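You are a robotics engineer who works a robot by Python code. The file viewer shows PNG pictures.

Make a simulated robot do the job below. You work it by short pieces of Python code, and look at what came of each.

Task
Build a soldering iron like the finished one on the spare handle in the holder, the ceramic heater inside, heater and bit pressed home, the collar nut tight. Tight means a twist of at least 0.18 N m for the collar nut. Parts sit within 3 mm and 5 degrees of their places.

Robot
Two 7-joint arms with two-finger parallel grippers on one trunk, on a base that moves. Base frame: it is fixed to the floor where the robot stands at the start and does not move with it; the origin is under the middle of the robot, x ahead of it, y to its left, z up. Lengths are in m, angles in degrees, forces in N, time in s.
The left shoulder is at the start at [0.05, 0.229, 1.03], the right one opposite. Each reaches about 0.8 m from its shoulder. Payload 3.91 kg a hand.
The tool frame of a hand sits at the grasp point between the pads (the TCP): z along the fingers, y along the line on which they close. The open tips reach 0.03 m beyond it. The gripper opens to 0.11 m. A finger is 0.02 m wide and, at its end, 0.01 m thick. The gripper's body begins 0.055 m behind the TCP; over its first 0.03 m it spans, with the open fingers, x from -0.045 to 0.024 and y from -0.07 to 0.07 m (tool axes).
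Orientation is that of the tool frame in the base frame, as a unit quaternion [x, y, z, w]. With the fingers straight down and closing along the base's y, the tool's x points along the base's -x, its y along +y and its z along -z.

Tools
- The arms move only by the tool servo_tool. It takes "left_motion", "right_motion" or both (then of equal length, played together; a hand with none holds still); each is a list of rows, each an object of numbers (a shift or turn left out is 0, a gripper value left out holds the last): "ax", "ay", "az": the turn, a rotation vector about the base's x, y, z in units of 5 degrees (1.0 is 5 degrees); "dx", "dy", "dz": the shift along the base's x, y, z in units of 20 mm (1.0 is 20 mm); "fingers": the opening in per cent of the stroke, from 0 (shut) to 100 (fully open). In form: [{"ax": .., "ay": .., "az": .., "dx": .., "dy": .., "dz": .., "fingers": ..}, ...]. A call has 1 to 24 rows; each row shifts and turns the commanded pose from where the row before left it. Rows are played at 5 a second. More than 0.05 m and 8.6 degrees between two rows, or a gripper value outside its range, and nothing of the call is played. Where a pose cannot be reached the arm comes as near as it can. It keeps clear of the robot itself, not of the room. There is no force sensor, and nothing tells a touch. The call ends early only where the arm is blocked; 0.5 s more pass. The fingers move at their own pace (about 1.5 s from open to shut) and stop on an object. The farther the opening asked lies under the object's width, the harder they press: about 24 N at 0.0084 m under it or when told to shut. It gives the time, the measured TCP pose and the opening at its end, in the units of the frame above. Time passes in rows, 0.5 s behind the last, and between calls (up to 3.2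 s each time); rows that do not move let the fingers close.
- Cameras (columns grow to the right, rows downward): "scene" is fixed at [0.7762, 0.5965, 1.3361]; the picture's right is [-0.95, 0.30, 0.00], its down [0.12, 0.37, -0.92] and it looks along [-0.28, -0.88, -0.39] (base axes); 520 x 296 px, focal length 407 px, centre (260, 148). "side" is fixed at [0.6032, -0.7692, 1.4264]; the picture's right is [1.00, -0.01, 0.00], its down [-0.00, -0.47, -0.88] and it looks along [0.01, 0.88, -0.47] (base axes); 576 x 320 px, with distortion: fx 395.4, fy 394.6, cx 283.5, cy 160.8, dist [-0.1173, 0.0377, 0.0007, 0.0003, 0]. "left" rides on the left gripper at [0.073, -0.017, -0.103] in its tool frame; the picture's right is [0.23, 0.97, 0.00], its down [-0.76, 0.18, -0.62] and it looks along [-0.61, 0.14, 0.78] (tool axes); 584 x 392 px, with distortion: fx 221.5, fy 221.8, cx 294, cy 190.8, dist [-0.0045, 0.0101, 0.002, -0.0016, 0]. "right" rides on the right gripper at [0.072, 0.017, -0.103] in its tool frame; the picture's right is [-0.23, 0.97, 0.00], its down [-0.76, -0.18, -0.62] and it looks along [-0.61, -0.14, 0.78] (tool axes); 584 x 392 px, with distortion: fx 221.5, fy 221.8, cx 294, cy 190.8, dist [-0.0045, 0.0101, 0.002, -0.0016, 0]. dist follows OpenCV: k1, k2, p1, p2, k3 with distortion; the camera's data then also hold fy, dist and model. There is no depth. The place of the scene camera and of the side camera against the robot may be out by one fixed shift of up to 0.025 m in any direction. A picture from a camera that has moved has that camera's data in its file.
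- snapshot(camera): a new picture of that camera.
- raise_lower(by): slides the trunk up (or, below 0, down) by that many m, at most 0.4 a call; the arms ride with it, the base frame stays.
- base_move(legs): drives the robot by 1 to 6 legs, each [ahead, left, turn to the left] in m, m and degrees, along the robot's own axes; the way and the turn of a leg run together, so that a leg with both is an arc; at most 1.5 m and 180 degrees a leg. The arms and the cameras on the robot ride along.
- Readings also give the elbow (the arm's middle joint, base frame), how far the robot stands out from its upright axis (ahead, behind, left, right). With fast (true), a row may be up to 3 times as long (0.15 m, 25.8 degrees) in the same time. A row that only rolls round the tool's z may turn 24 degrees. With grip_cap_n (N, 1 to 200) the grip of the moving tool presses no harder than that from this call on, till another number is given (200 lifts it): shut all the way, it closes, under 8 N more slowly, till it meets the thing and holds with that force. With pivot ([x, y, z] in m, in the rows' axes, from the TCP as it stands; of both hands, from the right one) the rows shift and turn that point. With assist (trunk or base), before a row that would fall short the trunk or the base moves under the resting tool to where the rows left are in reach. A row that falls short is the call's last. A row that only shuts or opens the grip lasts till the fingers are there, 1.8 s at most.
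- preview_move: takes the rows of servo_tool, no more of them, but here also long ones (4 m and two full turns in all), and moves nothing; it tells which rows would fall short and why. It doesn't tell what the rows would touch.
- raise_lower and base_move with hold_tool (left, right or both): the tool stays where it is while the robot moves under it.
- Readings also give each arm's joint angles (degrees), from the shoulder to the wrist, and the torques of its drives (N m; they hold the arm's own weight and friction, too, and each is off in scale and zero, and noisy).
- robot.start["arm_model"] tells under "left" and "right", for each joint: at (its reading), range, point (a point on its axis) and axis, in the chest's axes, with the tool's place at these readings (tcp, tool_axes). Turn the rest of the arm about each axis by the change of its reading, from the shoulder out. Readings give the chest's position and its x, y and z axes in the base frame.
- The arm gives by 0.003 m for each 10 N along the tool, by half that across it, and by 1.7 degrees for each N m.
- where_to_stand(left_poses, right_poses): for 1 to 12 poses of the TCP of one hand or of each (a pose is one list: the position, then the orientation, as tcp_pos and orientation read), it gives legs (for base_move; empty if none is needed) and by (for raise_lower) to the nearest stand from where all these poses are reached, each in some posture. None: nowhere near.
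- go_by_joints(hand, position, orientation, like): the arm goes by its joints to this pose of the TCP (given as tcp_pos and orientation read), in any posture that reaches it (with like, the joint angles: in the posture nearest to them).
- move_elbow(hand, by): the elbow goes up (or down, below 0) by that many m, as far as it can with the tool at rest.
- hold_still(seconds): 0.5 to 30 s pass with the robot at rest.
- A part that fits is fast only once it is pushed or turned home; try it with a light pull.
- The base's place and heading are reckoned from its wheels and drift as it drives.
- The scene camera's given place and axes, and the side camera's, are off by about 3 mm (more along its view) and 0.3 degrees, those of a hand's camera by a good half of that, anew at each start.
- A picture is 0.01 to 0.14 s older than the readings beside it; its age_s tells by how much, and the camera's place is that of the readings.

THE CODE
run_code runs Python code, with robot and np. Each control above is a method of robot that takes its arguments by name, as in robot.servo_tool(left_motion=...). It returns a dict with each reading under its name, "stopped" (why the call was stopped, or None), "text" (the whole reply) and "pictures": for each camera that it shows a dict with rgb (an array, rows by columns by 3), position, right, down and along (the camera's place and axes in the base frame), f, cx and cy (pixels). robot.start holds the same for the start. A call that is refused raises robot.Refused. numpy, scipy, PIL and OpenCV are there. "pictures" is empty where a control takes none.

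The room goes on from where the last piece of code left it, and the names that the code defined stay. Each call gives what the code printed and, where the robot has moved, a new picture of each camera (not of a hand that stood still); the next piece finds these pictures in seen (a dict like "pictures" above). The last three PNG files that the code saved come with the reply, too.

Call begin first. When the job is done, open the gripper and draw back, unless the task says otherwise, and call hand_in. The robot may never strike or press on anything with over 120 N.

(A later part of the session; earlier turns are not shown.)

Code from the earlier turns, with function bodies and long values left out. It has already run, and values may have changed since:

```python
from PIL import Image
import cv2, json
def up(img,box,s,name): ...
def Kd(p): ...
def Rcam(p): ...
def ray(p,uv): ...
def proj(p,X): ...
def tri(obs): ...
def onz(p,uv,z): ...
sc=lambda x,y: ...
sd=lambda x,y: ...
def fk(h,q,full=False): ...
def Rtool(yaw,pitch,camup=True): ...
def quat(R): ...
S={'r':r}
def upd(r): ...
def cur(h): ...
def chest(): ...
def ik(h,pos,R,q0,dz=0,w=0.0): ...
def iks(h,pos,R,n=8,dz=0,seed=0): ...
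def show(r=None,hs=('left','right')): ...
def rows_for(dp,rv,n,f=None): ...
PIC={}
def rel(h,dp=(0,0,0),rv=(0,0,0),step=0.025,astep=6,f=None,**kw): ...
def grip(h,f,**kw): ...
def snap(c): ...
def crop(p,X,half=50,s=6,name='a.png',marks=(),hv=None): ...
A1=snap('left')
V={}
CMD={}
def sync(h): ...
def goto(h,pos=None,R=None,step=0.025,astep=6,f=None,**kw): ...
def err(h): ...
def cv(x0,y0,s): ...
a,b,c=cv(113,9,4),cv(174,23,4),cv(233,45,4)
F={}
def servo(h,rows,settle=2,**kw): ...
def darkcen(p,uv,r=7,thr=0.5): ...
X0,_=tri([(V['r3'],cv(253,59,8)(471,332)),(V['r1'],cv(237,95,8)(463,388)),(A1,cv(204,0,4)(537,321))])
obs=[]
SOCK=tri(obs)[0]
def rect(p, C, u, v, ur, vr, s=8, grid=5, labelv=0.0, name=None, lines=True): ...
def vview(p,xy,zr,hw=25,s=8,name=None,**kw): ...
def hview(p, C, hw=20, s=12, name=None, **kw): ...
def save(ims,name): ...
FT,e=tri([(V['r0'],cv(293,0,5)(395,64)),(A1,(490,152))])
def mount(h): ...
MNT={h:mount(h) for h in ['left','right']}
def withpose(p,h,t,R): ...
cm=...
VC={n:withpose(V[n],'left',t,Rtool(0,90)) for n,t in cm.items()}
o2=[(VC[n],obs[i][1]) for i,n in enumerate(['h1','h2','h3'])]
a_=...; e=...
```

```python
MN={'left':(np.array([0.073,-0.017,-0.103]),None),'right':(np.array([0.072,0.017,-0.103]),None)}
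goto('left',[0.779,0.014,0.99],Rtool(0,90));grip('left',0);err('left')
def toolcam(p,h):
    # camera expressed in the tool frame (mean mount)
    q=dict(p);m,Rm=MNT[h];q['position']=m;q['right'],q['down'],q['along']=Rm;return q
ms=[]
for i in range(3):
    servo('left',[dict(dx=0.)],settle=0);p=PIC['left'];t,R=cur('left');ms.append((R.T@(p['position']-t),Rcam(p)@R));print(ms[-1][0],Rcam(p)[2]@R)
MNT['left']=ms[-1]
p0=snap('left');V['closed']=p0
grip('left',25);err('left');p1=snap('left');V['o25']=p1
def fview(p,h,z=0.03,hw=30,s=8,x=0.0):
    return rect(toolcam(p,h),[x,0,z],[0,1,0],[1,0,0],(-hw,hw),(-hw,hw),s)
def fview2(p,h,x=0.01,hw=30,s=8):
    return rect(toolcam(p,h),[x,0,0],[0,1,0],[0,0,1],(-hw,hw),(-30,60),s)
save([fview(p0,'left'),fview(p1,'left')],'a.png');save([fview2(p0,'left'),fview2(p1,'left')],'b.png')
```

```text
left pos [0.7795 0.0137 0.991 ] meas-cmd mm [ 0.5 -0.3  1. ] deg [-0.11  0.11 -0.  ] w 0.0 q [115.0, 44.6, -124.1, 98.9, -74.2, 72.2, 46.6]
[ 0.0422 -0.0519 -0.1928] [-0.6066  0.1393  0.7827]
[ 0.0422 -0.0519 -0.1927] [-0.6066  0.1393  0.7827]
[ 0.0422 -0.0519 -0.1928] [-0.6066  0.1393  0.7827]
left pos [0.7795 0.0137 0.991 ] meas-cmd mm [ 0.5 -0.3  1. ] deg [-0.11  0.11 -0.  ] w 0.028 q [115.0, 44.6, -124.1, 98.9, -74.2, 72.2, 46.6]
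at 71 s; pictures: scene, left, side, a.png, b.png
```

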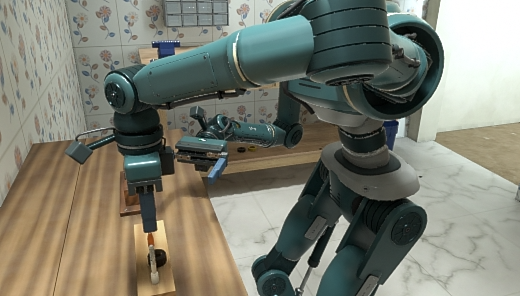

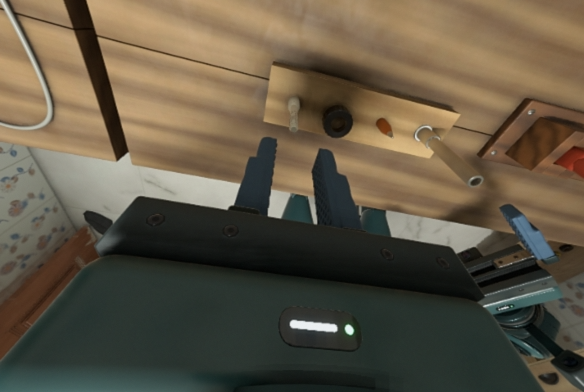

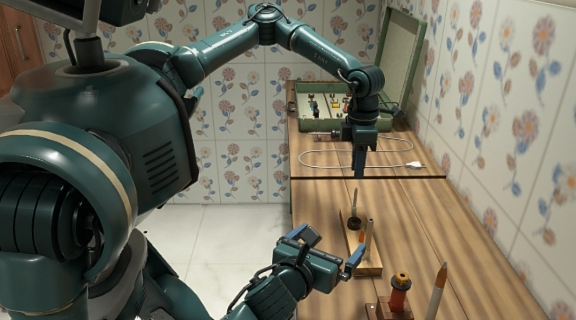

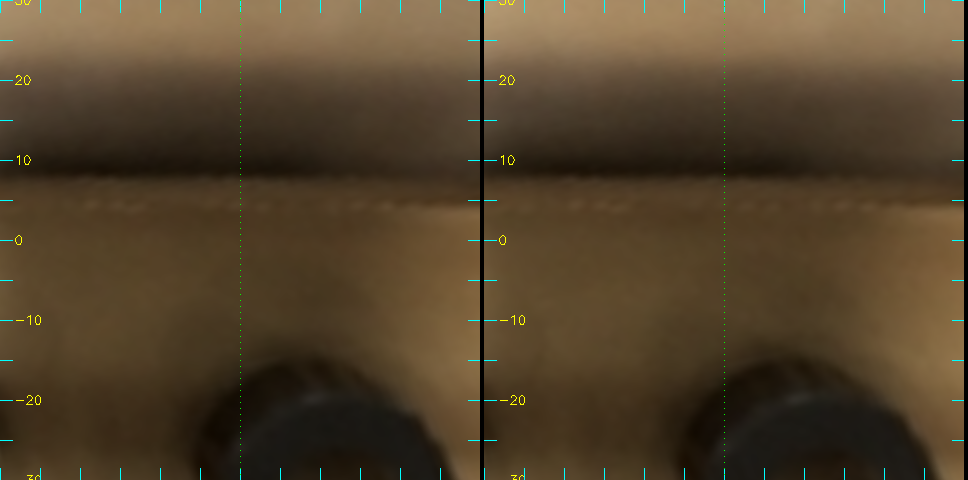

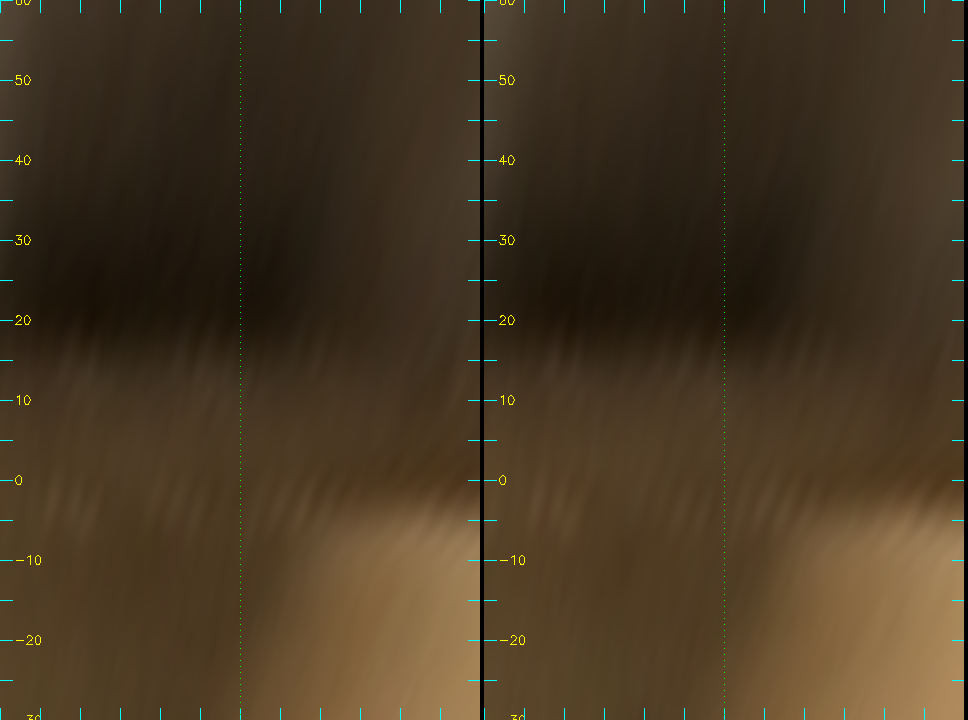

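```python
rr=robot.snapshot(camera='left');print(rr.keys(),rr['text'])
MNT['left']=mount('left');print(MNT['left'])
save([fview(p0,'left'),fview(p1,'left')],'a.png');save([fview2(p0,'left'),fview2(p1,'left')],'b.png')
```

```text
dict_keys(['stopped', 'text', 'taken', 'pictures']) taken
(array([ 0.0726, -0.0155, -0.1021]), array([[ 0.2268,  0.9739,  0.0004],
       [-0.7616,  0.1776, -0.6232],
       [-0.6071,  0.1411,  0.782 ]]))
at 71 s; pictures: a.png, b.png
```

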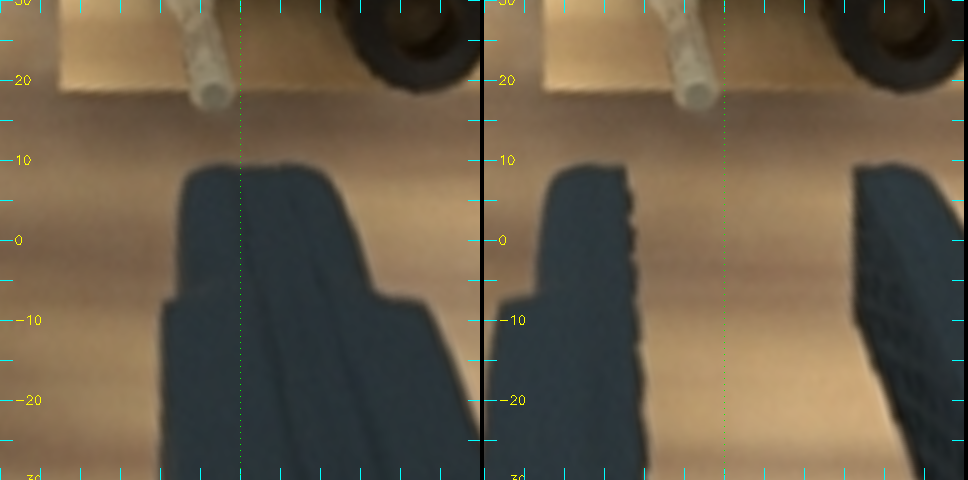

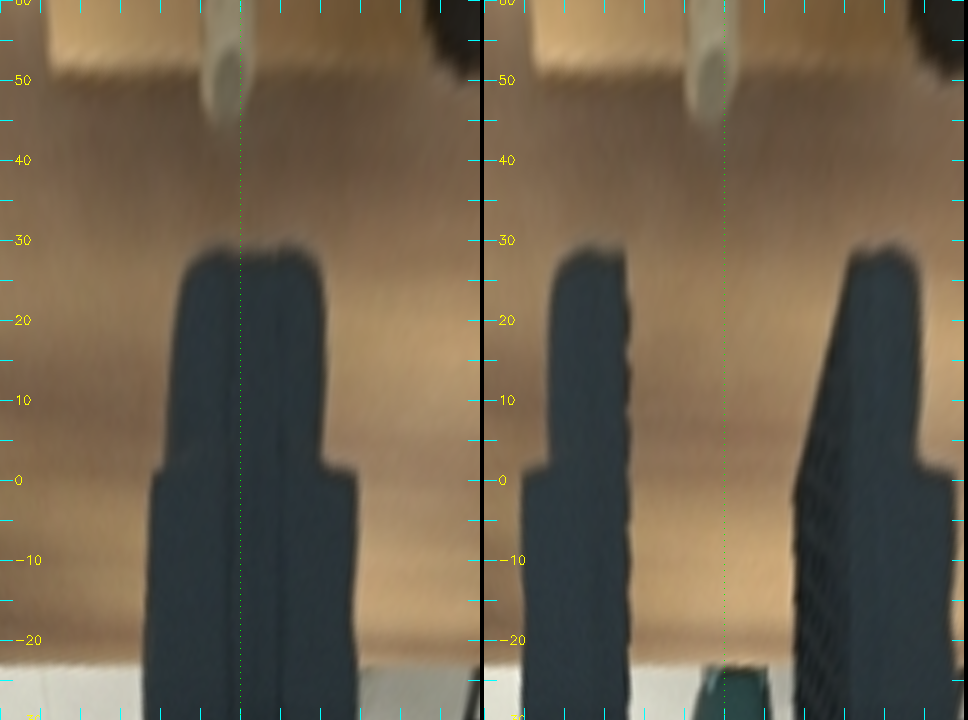

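```python
def orth(M):
    u,s,vt=np.linalg.svd(np.array(M));return u@vt
MNT['left']=(np.array([0.0733,-0.0173,-0.103]),orth([[0.2272,0.9738,0],[-0.7616,0.1777,-0.6232],[-0.6069,0.1416,0.782]]))
MNT['right']=(np.array([0.072,0.017,-0.103]),orth([[-0.2272,0.9738,0],[-0.7616,-0.1777,-0.6232],[-0.6069,-0.1416,0.782]]))
def fview(p,h,z=0.03,hw=30,s=8,x=0.0):
    im=rect(toolcam(p,h),[x,0,z],[0,1,0],[1,0,0],(-hw,hw),(-hw,hw),s);im[int(hw*s),::6]=(0,255,0);return im
goto('left',[0.779,0.014,0.955],Rtool(0,90));err('left')
p=snap('left');q=snap('right');z=cur('left')[0][2]
save([fview(p,'left',z=z-0.921,hw=20,s=12),fview(p,'left',z=z-0.847,hw=20,s=12)],'a.png')
save([vview(q,F['heater top'],(0.83,0.98),s=6,hw=40),vview(snap('side'),[0.78,0.022],(0.845,0.995),s=6,hw=40)],'b.png')
```

```text
left pos [0.7789 0.0132 0.9544] meas-cmd mm [-0.1 -0.8 -0.6] deg [-0.11  0.11 -0.  ] w 0.028 q [109.8, 44.7, -123.6, 98.6, -78.1, 69.3, 47.8]
at 72 s; pictures: scene, left, side, a.png, b.png
```

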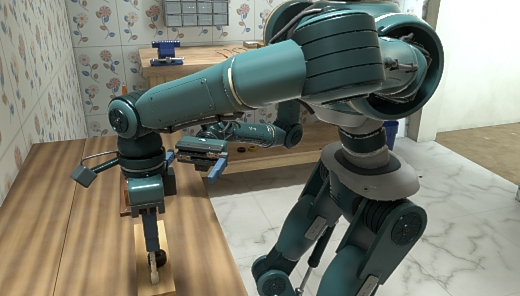

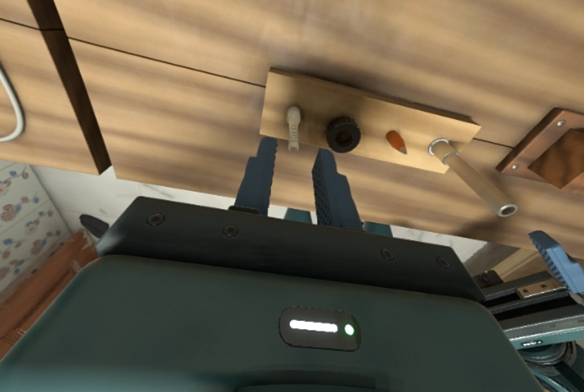

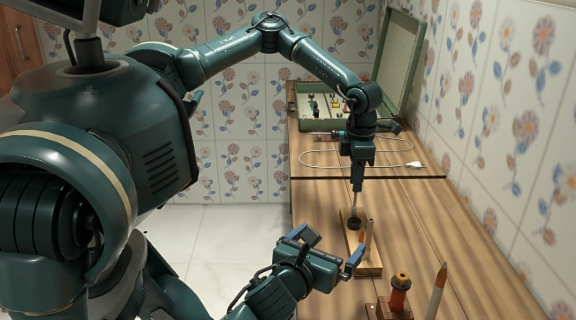

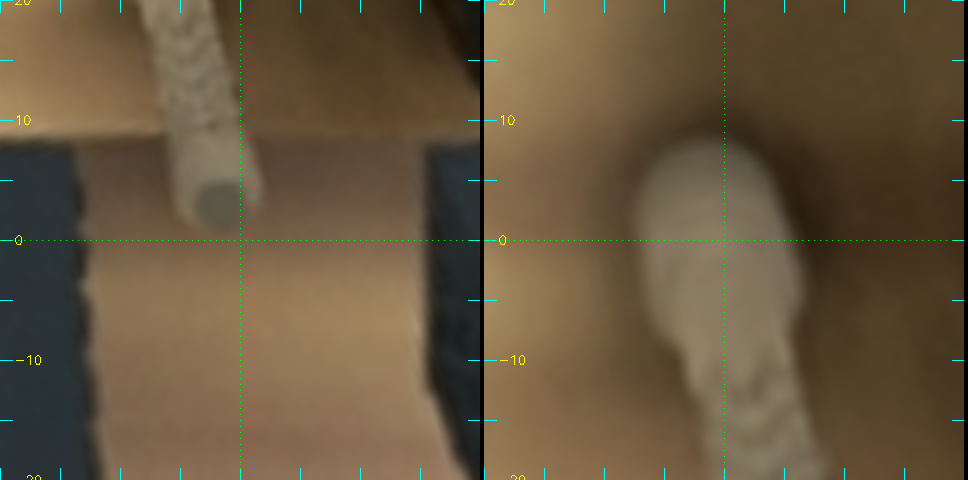

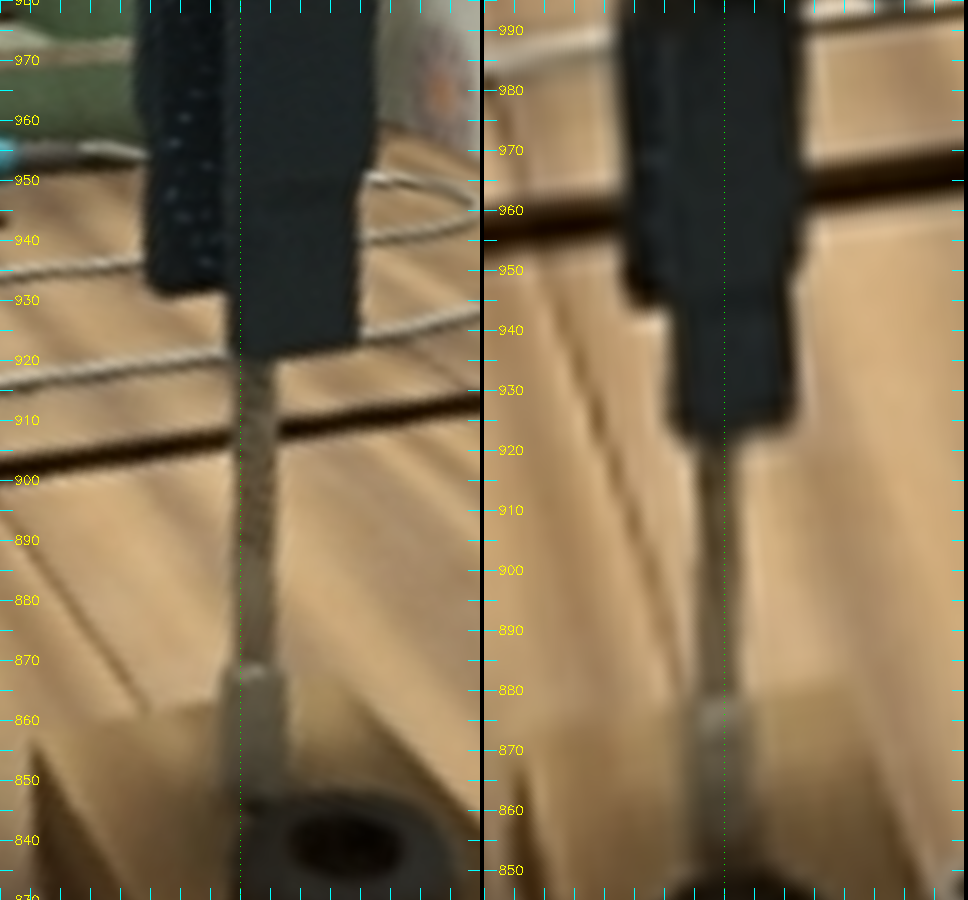

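```python
goto('left',[0.7812,0.0153,0.910],Rtool(0,90),step=0.012);err('left')
p=snap('left');q=snap('right');z=cur('left')[0][2]
save([fview(p,'left',z=z-0.920,hw=20,s=12),fview(p,'left',z=z-0.847,hw=20,s=12)],'a.png')
```

```text
left pos [0.782  0.0159 0.9097] meas-cmd mm [ 0.8  0.6 -0.3] deg [-0.11  0.11 -0.  ] w 0.028 q [104.2, 43.4, -124.7, 96.3, -81.4, 64.5, 48.0]
at 74 s; pictures: scene, left, side, a.png
```

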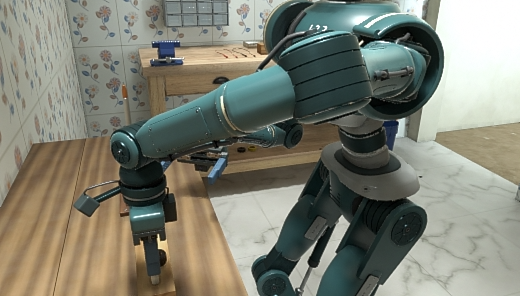

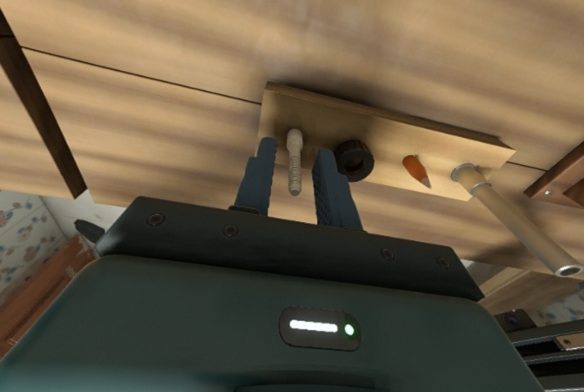

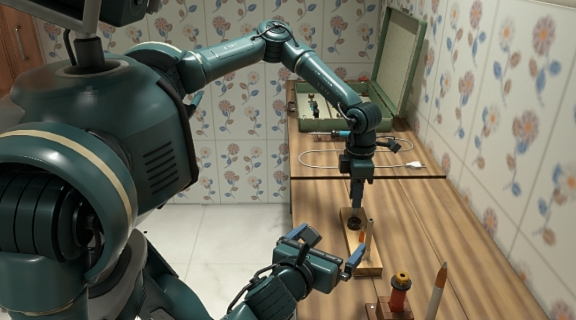

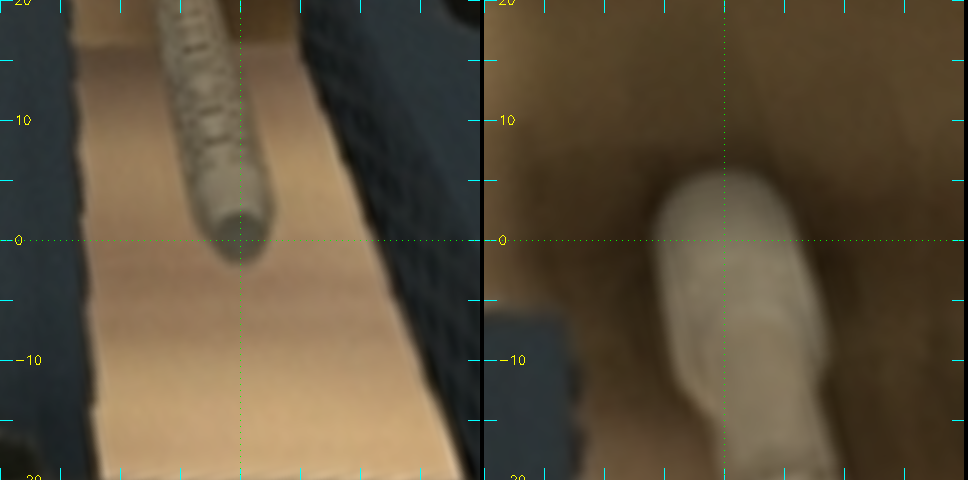

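```python
V['heater_pre']=p
grip('left',0,grip_cap_n=12,settle=4);err('left')
grip('left',0,grip_cap_n=200,settle=3);err('left')
V['heater_grip']=snap('left');tq0=S['r']['left_joint torques']
rel('left',[0,0,0.006],step=0.002);err('left');print(tq0,S['r']['left_joint torques'])
rel('left',[0,0,0.034],step=0.005);err('left');print(S['r']['left_joint torques'])
p=snap('left');q=snap('right')
def tview(p,h,zr=(-20,110),hw=20,s=6,x=0.0):
    # side view in the tool frame: plane x=const, tool z downward in picture
    return rect(toolcam(p,h),[x,0,0],[0,1,0],[0,0,-1],(-hw,hw),(-zr[1],-zr[0]),s)
save([tview(V['heater_grip'],'left'),tview(p,'left'),vview(q,[0.7812,0.0153],(0.83,0.96),s=6,hw=25)],'a.png')
```

```text
left pos [0.7821 0.0159 0.9099] meas-cmd mm [ 0.9  0.6 -0.1] deg [-0.11  0.11 -0.  ] w 0.0065 q [104.2, 43.4, -124.7, 96.3, -81.4, 64.5, 48.0]
left pos [0.7821 0.0159 0.9099] meas-cmd mm [ 0.9  0.6 -0.1] deg [-0.11  0.11 -0.  ] w 0.0065 q [104.2, 43.4, -124.7, 96.3, -81.4, 64.5, 48.0]
left pos [0.7824 0.0149 0.9152] meas-cmd mm [ 1.2 -0.4 -0.8] deg [-0.11  0.11 -0.  ] w 0.0065 q [104.8, 43.6, -124.4, 96.6, -81.1, 65.2, 47.9]
[13.09, -1.16, 6.03, -0.81, 0.03, -0.05, 0.0] [13.11, -1.03, 5.98, -0.85, 0.09, -0.06, -0.01]
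left pos [0.7814 0.0131 0.9509] meas-cmd mm [ 0.2 -2.2  0.9] deg [-0.11  0.11 -0.  ] w 0.0065 q [108.5, 44.7, -122.6, 98.0, -78.9, 69.5, 47.6]
[13.11, -1.85, 6.23, -1.29, 0.08, -0.02, -0.03]
at 80 s; pictures: scene, left, side, a.png
```

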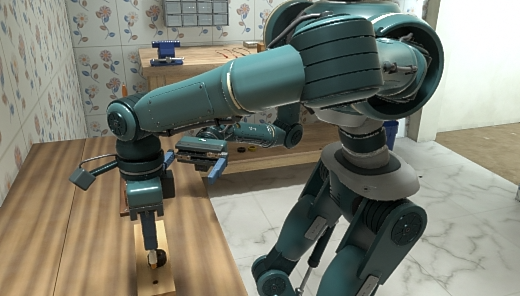

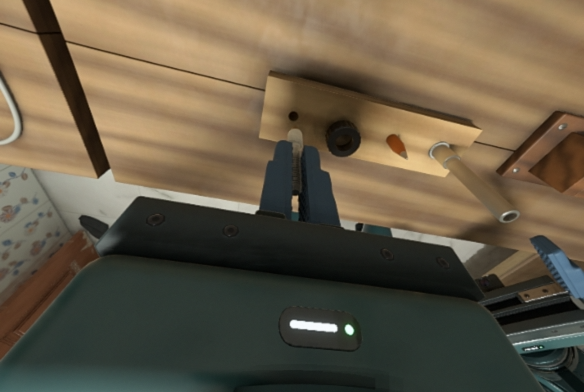

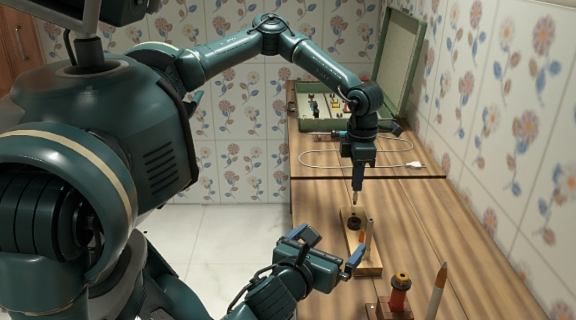

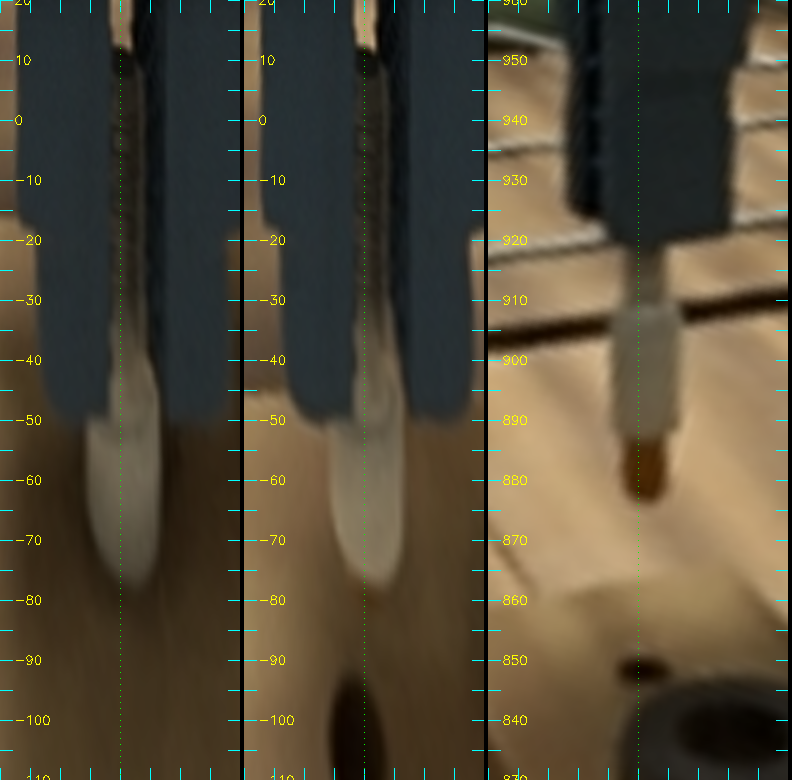

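```python
goto('left',[0.7812,0.0153,1.07],Rtool(0,90))
goto('right',[0.675,-0.385,0.96],Rtool(50,5))
goto('right',[0.70,-0.38,0.955],Rtool(45,3));err('right')
goto('left',[0.80,-0.305,1.07],Rtool(0,90))
goto('left',[0.80,-0.305,1.036],Rtool(0,90),step=0.01);err('left')
def look(zr=(0.925,1.0),zt=0.950,s=10,hw=20):
    p=snap('left');q=snap('right');z=cur('left')[0][2]
    save([vview(q,SOCK,zr,s=s,hw=hw),fview(p,'left',z=z-zt,hw=20,s=12)],'a.png');return p,q
p,q=look()
```

```text
right pos [ 0.7014 -0.3814  0.9539] meas-cmd mm [ 1.4 -1.4 -1.1] deg [-0.09  0.03 -0.18] w 0.1103 q [-17.9, 32.4, -4.9, 126.6, -92.2, 26.6, -56.8]
left pos [ 0.7987 -0.3055  1.036 ] meas-cmd mm [-1.3 -0.5  0. ] deg [-0.11  0.11 -0.  ] w 0.0065 q [108.0, -6.4, -110.0, 61.2, -63.3, 80.5, 62.3]
at 89 s; pictures: scene, right, left, side, a.png
```

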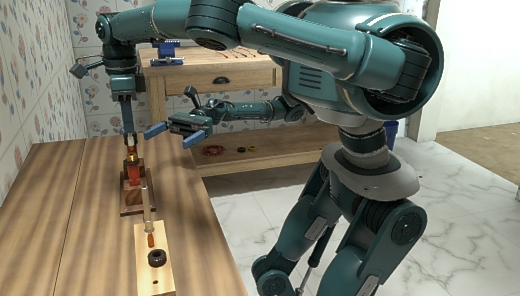

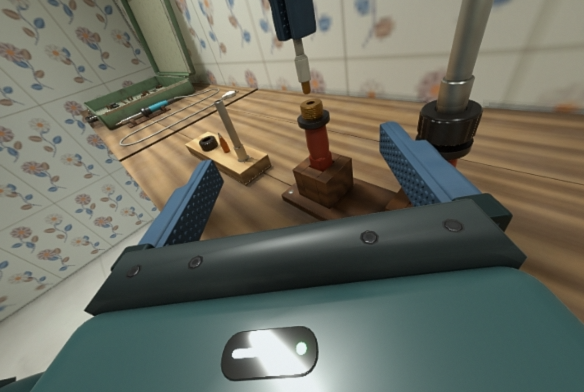

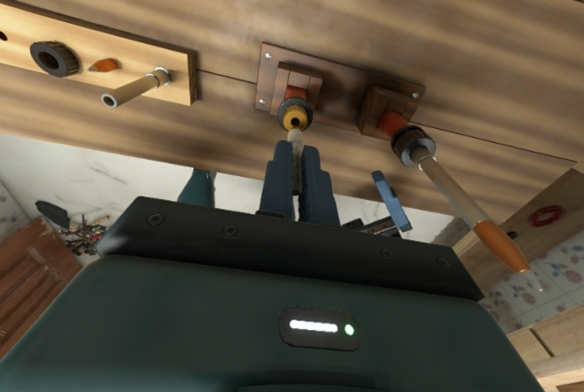

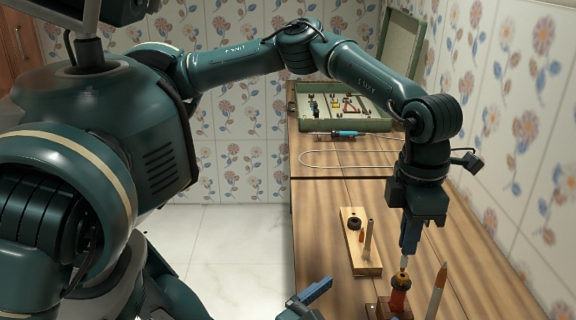

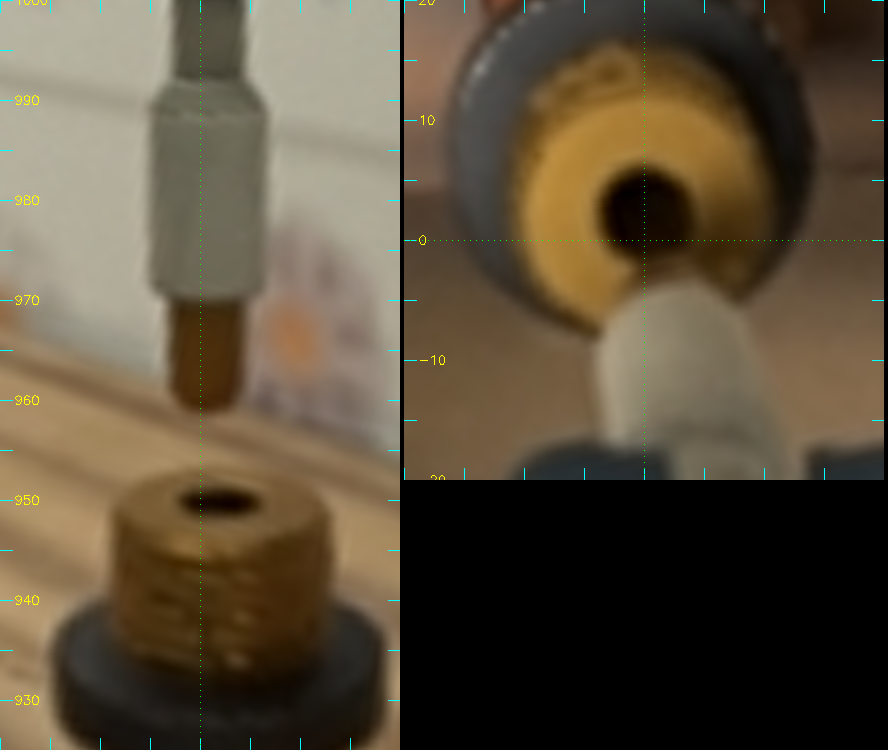

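```python
rel('left',[0.0018,-0.0001,-0.008],step=0.004,settle=3);err('left');print(S['r']['left_joint torques'])
p,q=look()
```

```text
left pos [ 0.8012 -0.3052  1.029 ] meas-cmd mm [-0.6 -0.1  1. ] deg [-0.11  0.11 -0.  ] w 0.0065 q [107.2, -6.6, -110.4, 60.6, -63.6, 80.0, 61.9]
[15.01, 1.93, 4.97, -2.32, 0.04, -0.06, -0.02]
at 90 s; pictures: scene, left, side, a.png
```

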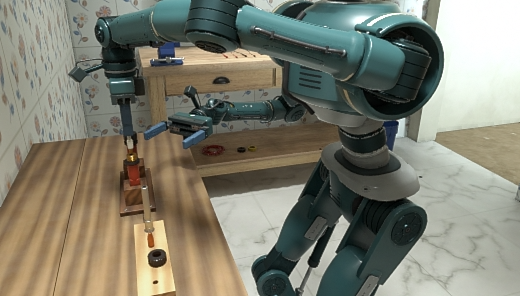

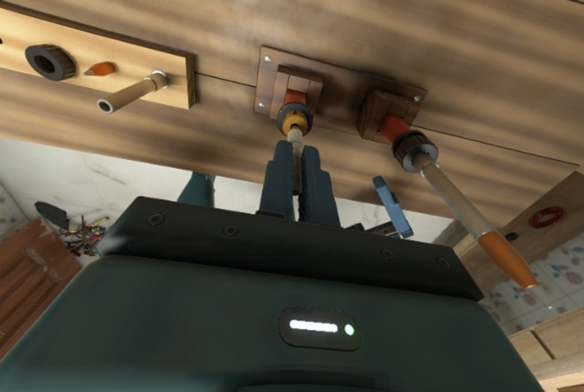

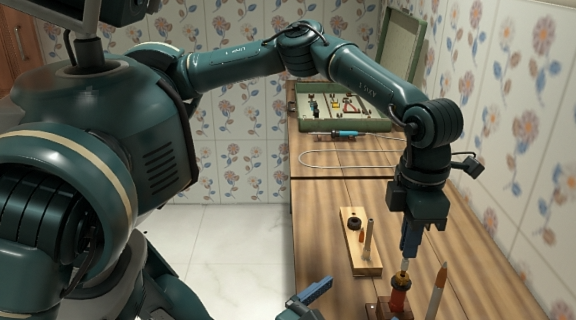

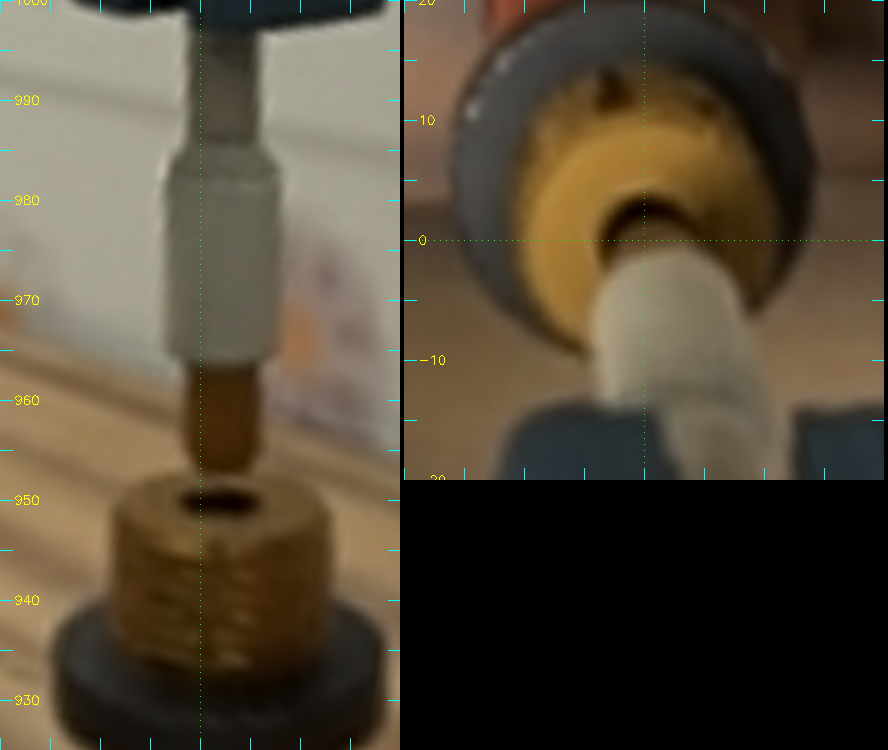

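```python
def tq(h,n=3):
    T=[]
    for i in range(n):
        servo(h,[dict(dx=0.)],settle=0);T.append(S['r'][h+'_joint torques'])
    return np.mean(T,0)
def jac(h):
    q=S['r'][h+'_joint angles'];p,R,pts,axs=fk(h,q,True)
    return np.array([np.r_[np.cross(a,p-o),a] for a,o in zip(axs,pts)]).T
def force(h,T,T0):
    J=jac(h);w=np.array([1,1,1,1,3,3,3.])
    return np.linalg.lstsq(J[:3].T*w[:,None],(T-T0)*w,rcond=None)[0]
T0=tq('left')
rel('left',[-0.0002,0,-0.007],step=0.0015,settle=2);err('left');T=tq('left');print(T-T0,force('left',T,T0))
p,q=look()
```

```text
left pos [ 0.8019 -0.305   1.0205] meas-cmd mm [ 0.3  0.1 -0.5] deg [-0.11  0.11 -0.  ] w 0.0065 q [106.5, -6.6, -110.8, 60.8, -64.1, 79.3, 62.0]
[ 0.0867  0.1467  0.01    0.1267 -0.01   -0.0133  0.    ] [0.0379 0.0553 0.1212]
at 93 s; pictures: scene, left, side, a.png
```

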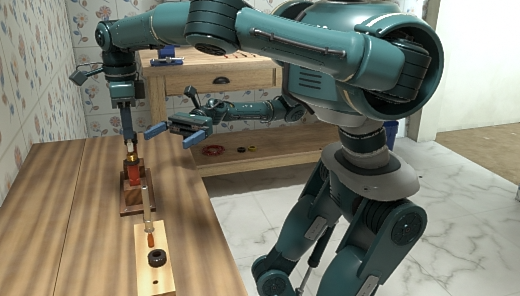

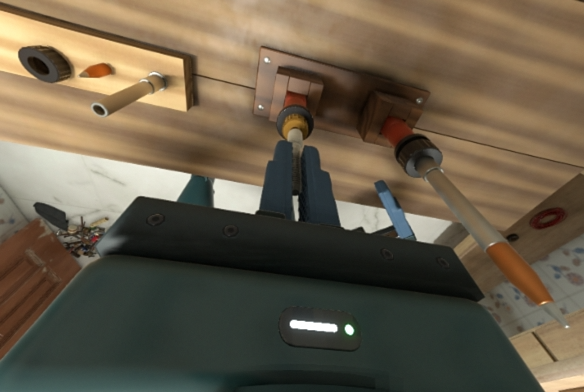

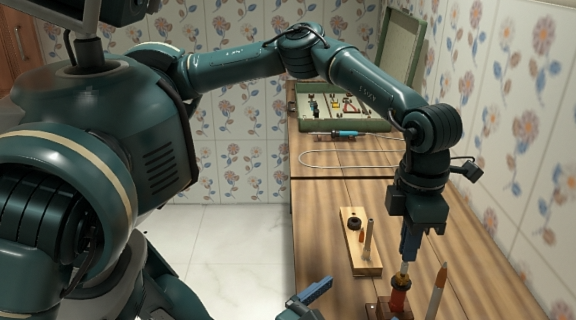

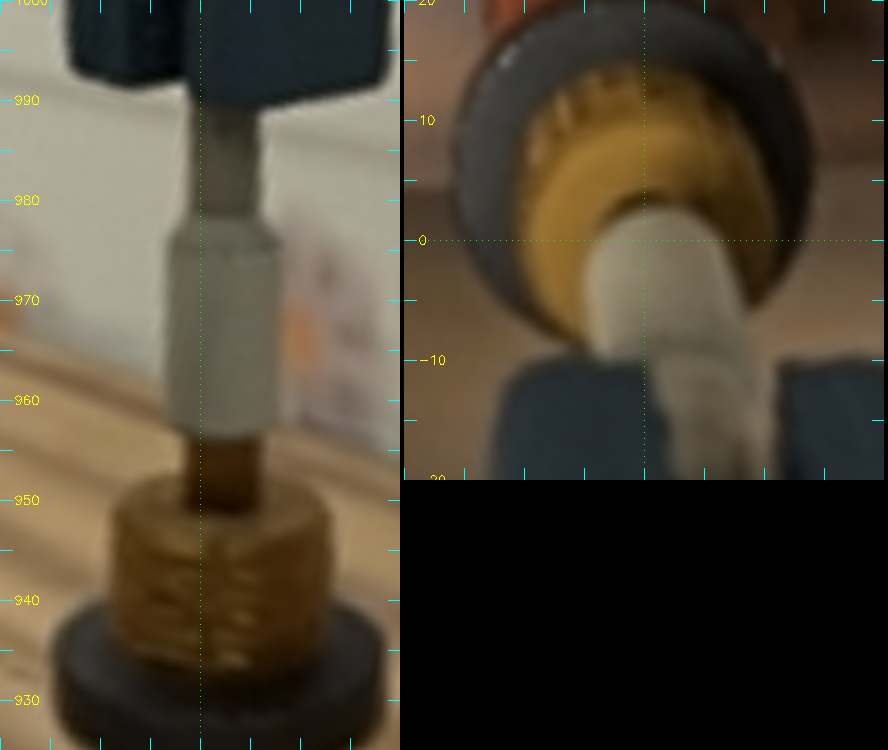

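```python
ims=[]
for i in range(6):
    rel('left',[0,0,-0.002],step=0.001,settle=1);T=tq('left',2);print(i,CMD['left'][0][2].round(4),cur('left')[0],force('left',T,T0).round(1))
    ims.append(vview(snap('right'),SOCK,(0.935,0.995),s=8,hw=13))
    if force('left',T,T0)[2]<-18: break
save(ims,'a.png')
```

```text
0 1.019 [ 0.8012 -0.3048  1.0197] [-0.2 -0.3  0. ]
1 1.017 [ 0.8014 -0.3038  1.0177] [ 0.1 -0.1 -0.1]
2 1.015 [ 0.8022 -0.3049  1.0158] [ 0.1  0.  -0.1]
3 1.013 [ 0.8022 -0.3064  1.0142] [ 0.  -0.3  0. ]
4 1.011 [ 0.8015 -0.3045  1.0137] [ 0.3 -0.7 -4.3]
5 1.009 [ 0.8015 -0.3045  1.0137] [ 0.4 -1.  -8. ]
at 101 s; pictures: scene, left, side, a.png
```

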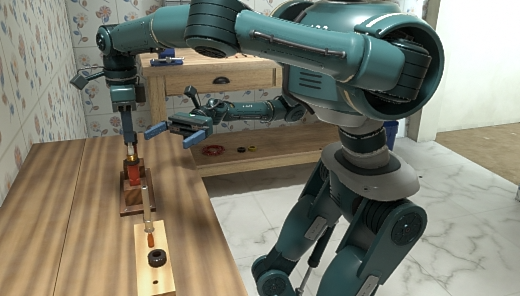

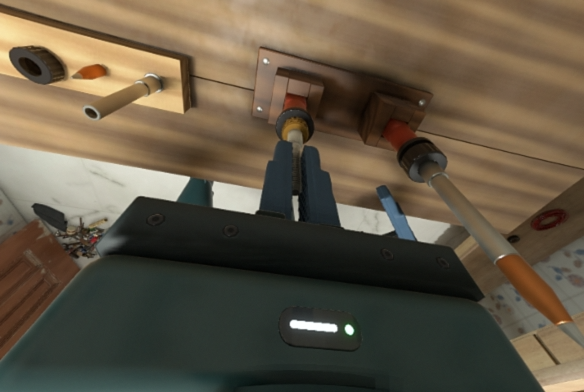

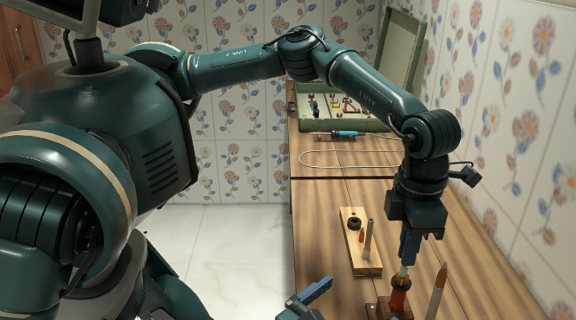

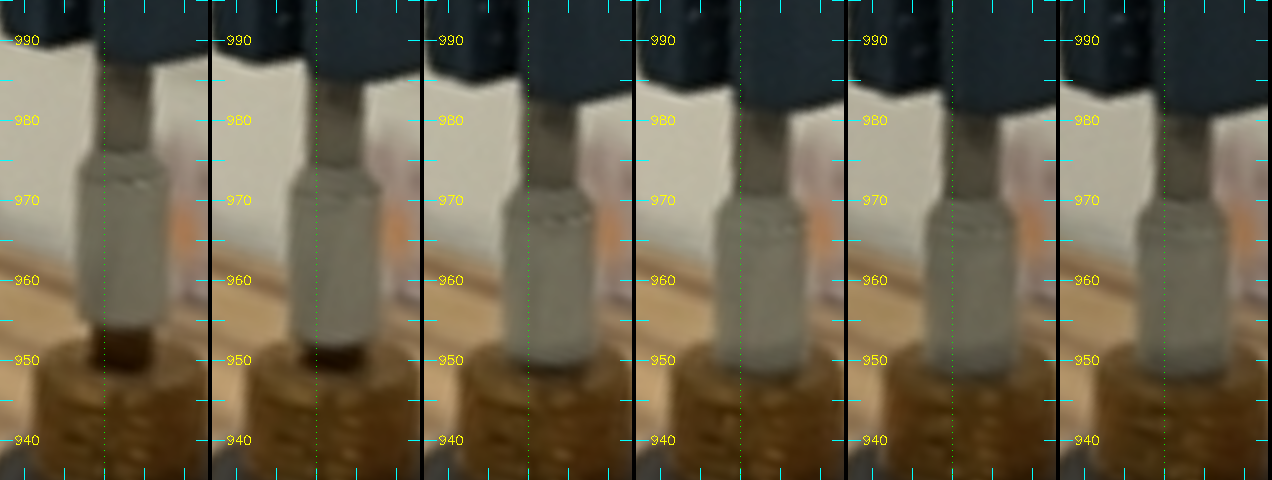

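```python
ims=[]
for i in range(6):
    rel('left',[0,0,-0.0015],step=0.001,settle=1);T=tq('left',2);f=force('left',T,T0);print(i,CMD['left'][0][2].round(4),cur('left')[0],f.round(1))
    ims.append(vview(snap('right'),SOCK,(0.935,0.995),s=8,hw=13))
    if f[2]<-19: break
save(ims,'a.png')
```

```text
0 1.0075 [ 0.8014 -0.3046  1.0137] [  0.8  -1.1 -11.9]
1 1.006 [ 0.8015 -0.3046  1.0137] [  0.7  -1.2 -13.5]
2 1.0045 [ 0.8015 -0.3047  1.0137] [  1.1  -1.6 -17.2]
3 1.003 [ 0.8018 -0.3057  1.0128] [  0.6  -1.5 -19.5]
at 107 s; pictures: scene, side, a.png
```

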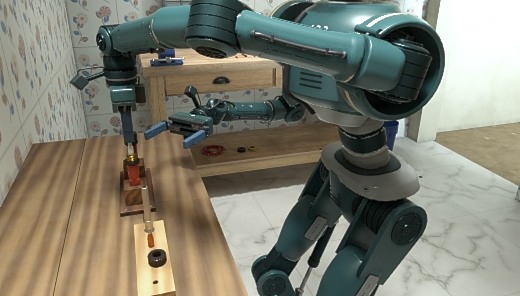

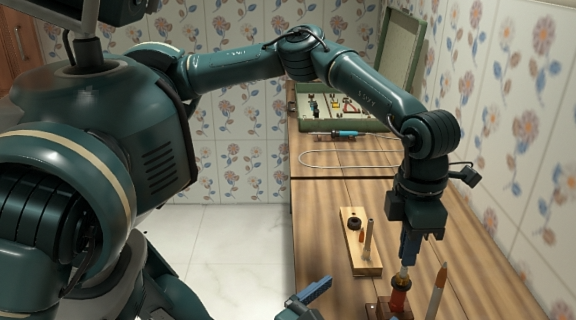

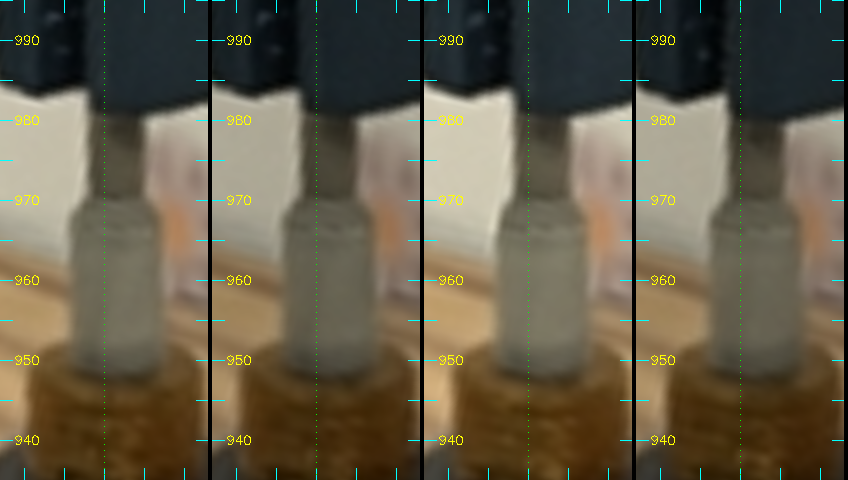

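```python
ims=[]
goto('left',CMD['left'][0]*[1,1,0]+[0,0,1.012],None,step=0.003);f=force('left',tq('left',2),T0);print(cur('left')[0],f.round(1))
ims.append(vview(snap('right'),SOCK,(0.925,0.995),s=8,hw=18))
for i in range(3):
    rel('left',[0,0,0.001],step=0.001,settle=1);T=tq('left',3);f=force('left',T,T0);print(i,CMD['left'][0][2].round(4),cur('left')[0],f.round(1))
    ims.append(vview(snap('right'),SOCK,(0.925,0.995),s=8,hw=18))
    if f[2]>3: break
save(ims,'a.png')
```

```text
[ 0.8021 -0.3055  1.0126] [-1.   0.2 -2.2]
0 1.013 [ 0.8009 -0.3068  1.0136] [-1.1 -1.1 -3.1]
1 1.014 [ 0.8011 -0.3067  1.0136] [-0.7 -0.4 -0.6]
2 1.015 [ 0.8018 -0.3059  1.0132] [-0.3 -0.3  0.3]
at 113 s; pictures: scene, side, a.png
```

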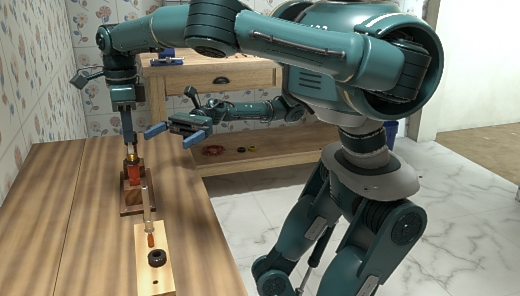

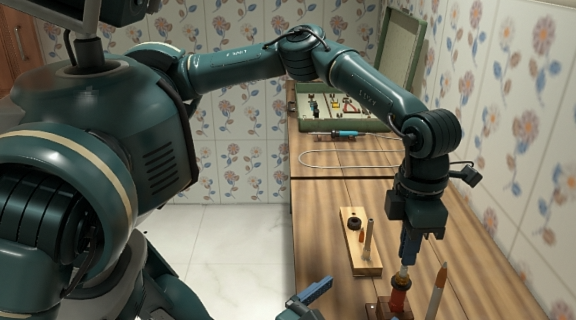

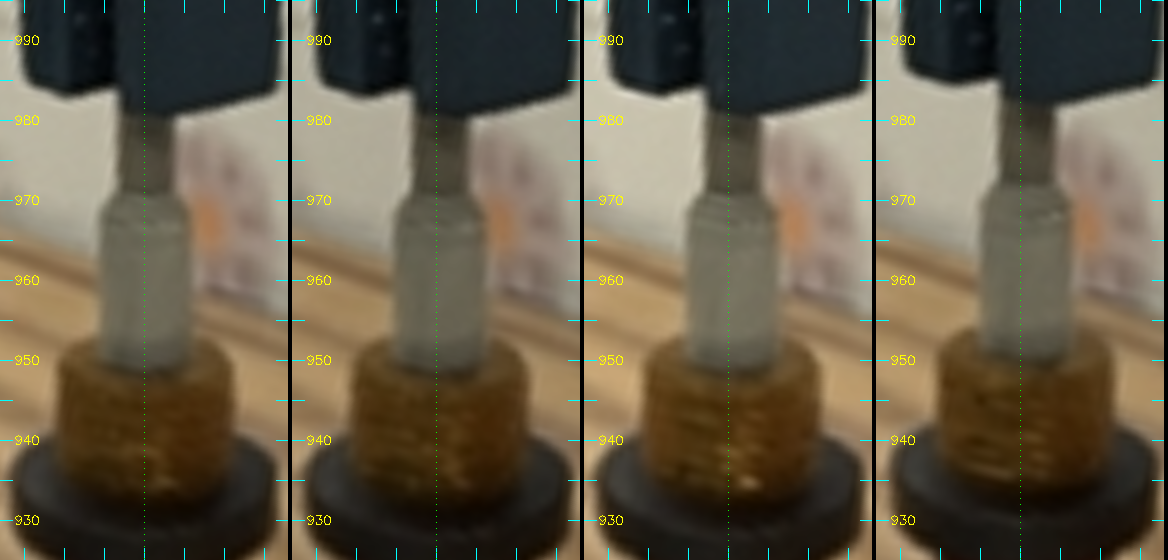

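```python
ims=[ims[0]]
rel('left',[0,0,0.002],step=0.001,settle=2);f=force('left',tq('left',2),T0);print(cur('left')[0],f.round(1))
ims.append(vview(snap('right'),SOCK,(0.925,0.995),s=8,hw=18))
rel('left',[0,0,-0.007],step=0.001,settle=2);f=force('left',tq('left',2),T0);print(cur('left')[0],f.round(1))
ims.append(vview(snap('right'),SOCK,(0.925,0.995),s=8,hw=18))
save(ims,'a.png')
```

```text
[ 0.8021 -0.3049  1.0169] [-0.6 -0.1  0.4]
[ 0.8019 -0.3058  1.0133] [ 0.3 -0.8 -8. ]
at 117 s; pictures: scene, side, a.png
```

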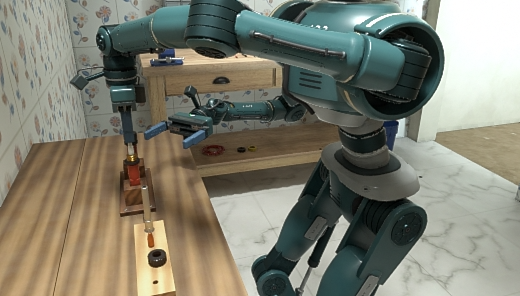

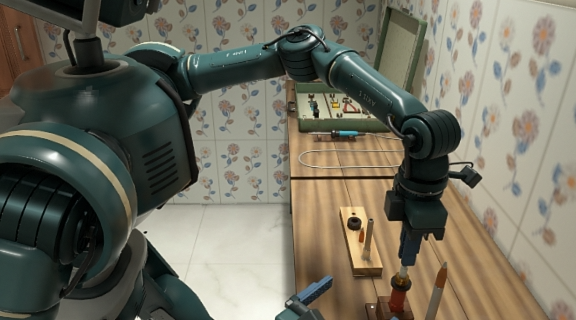

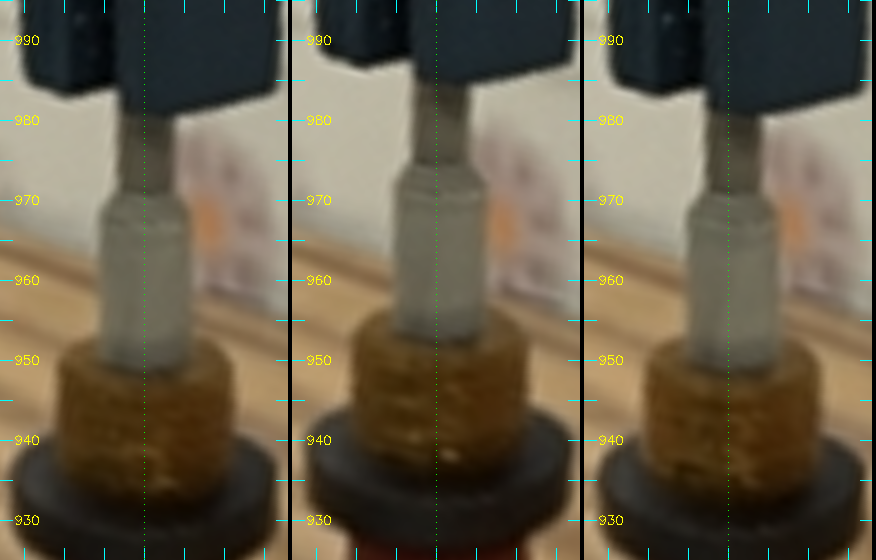

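```python
rel('left',[0,0,0.003],step=0.002);grip('left',28,settle=3)
V['heater_in_L']=snap('left');zz=cur('left')[0][2]
goto('left',CMD['left'][0]*[1,1,0]+[0,0,1.09],None,step=0.015)
V['heater_in']=snap('right')
goto('left',[0.781,-0.143,1.09],Rtool(0,90))
goto('left',[0.781,-0.143,0.985],Rtool(0,90));err('left')
p=snap('left');z=cur('left')[0][2]
save([fview(p,'left',z=z-0.947,hw=20,s=12),fview(p,'left',z=z-0.847,hw=20,s=12)],'a.png')
save([vview(V['heater_in'],SOCK,(0.925,1.03),s=8,hw=22)],'b.png')
```

```text
left pos [ 0.782  -0.1419  0.9853] meas-cmd mm [1.  1.1 0.3] deg [ 0.    0.   -0.11] w 0.0309 q [108.8, 22.0, -116.5, 91.6, -72.1, 71.2, 62.7]
at 125 s; pictures: scene, left, side, a.png, b.png
```

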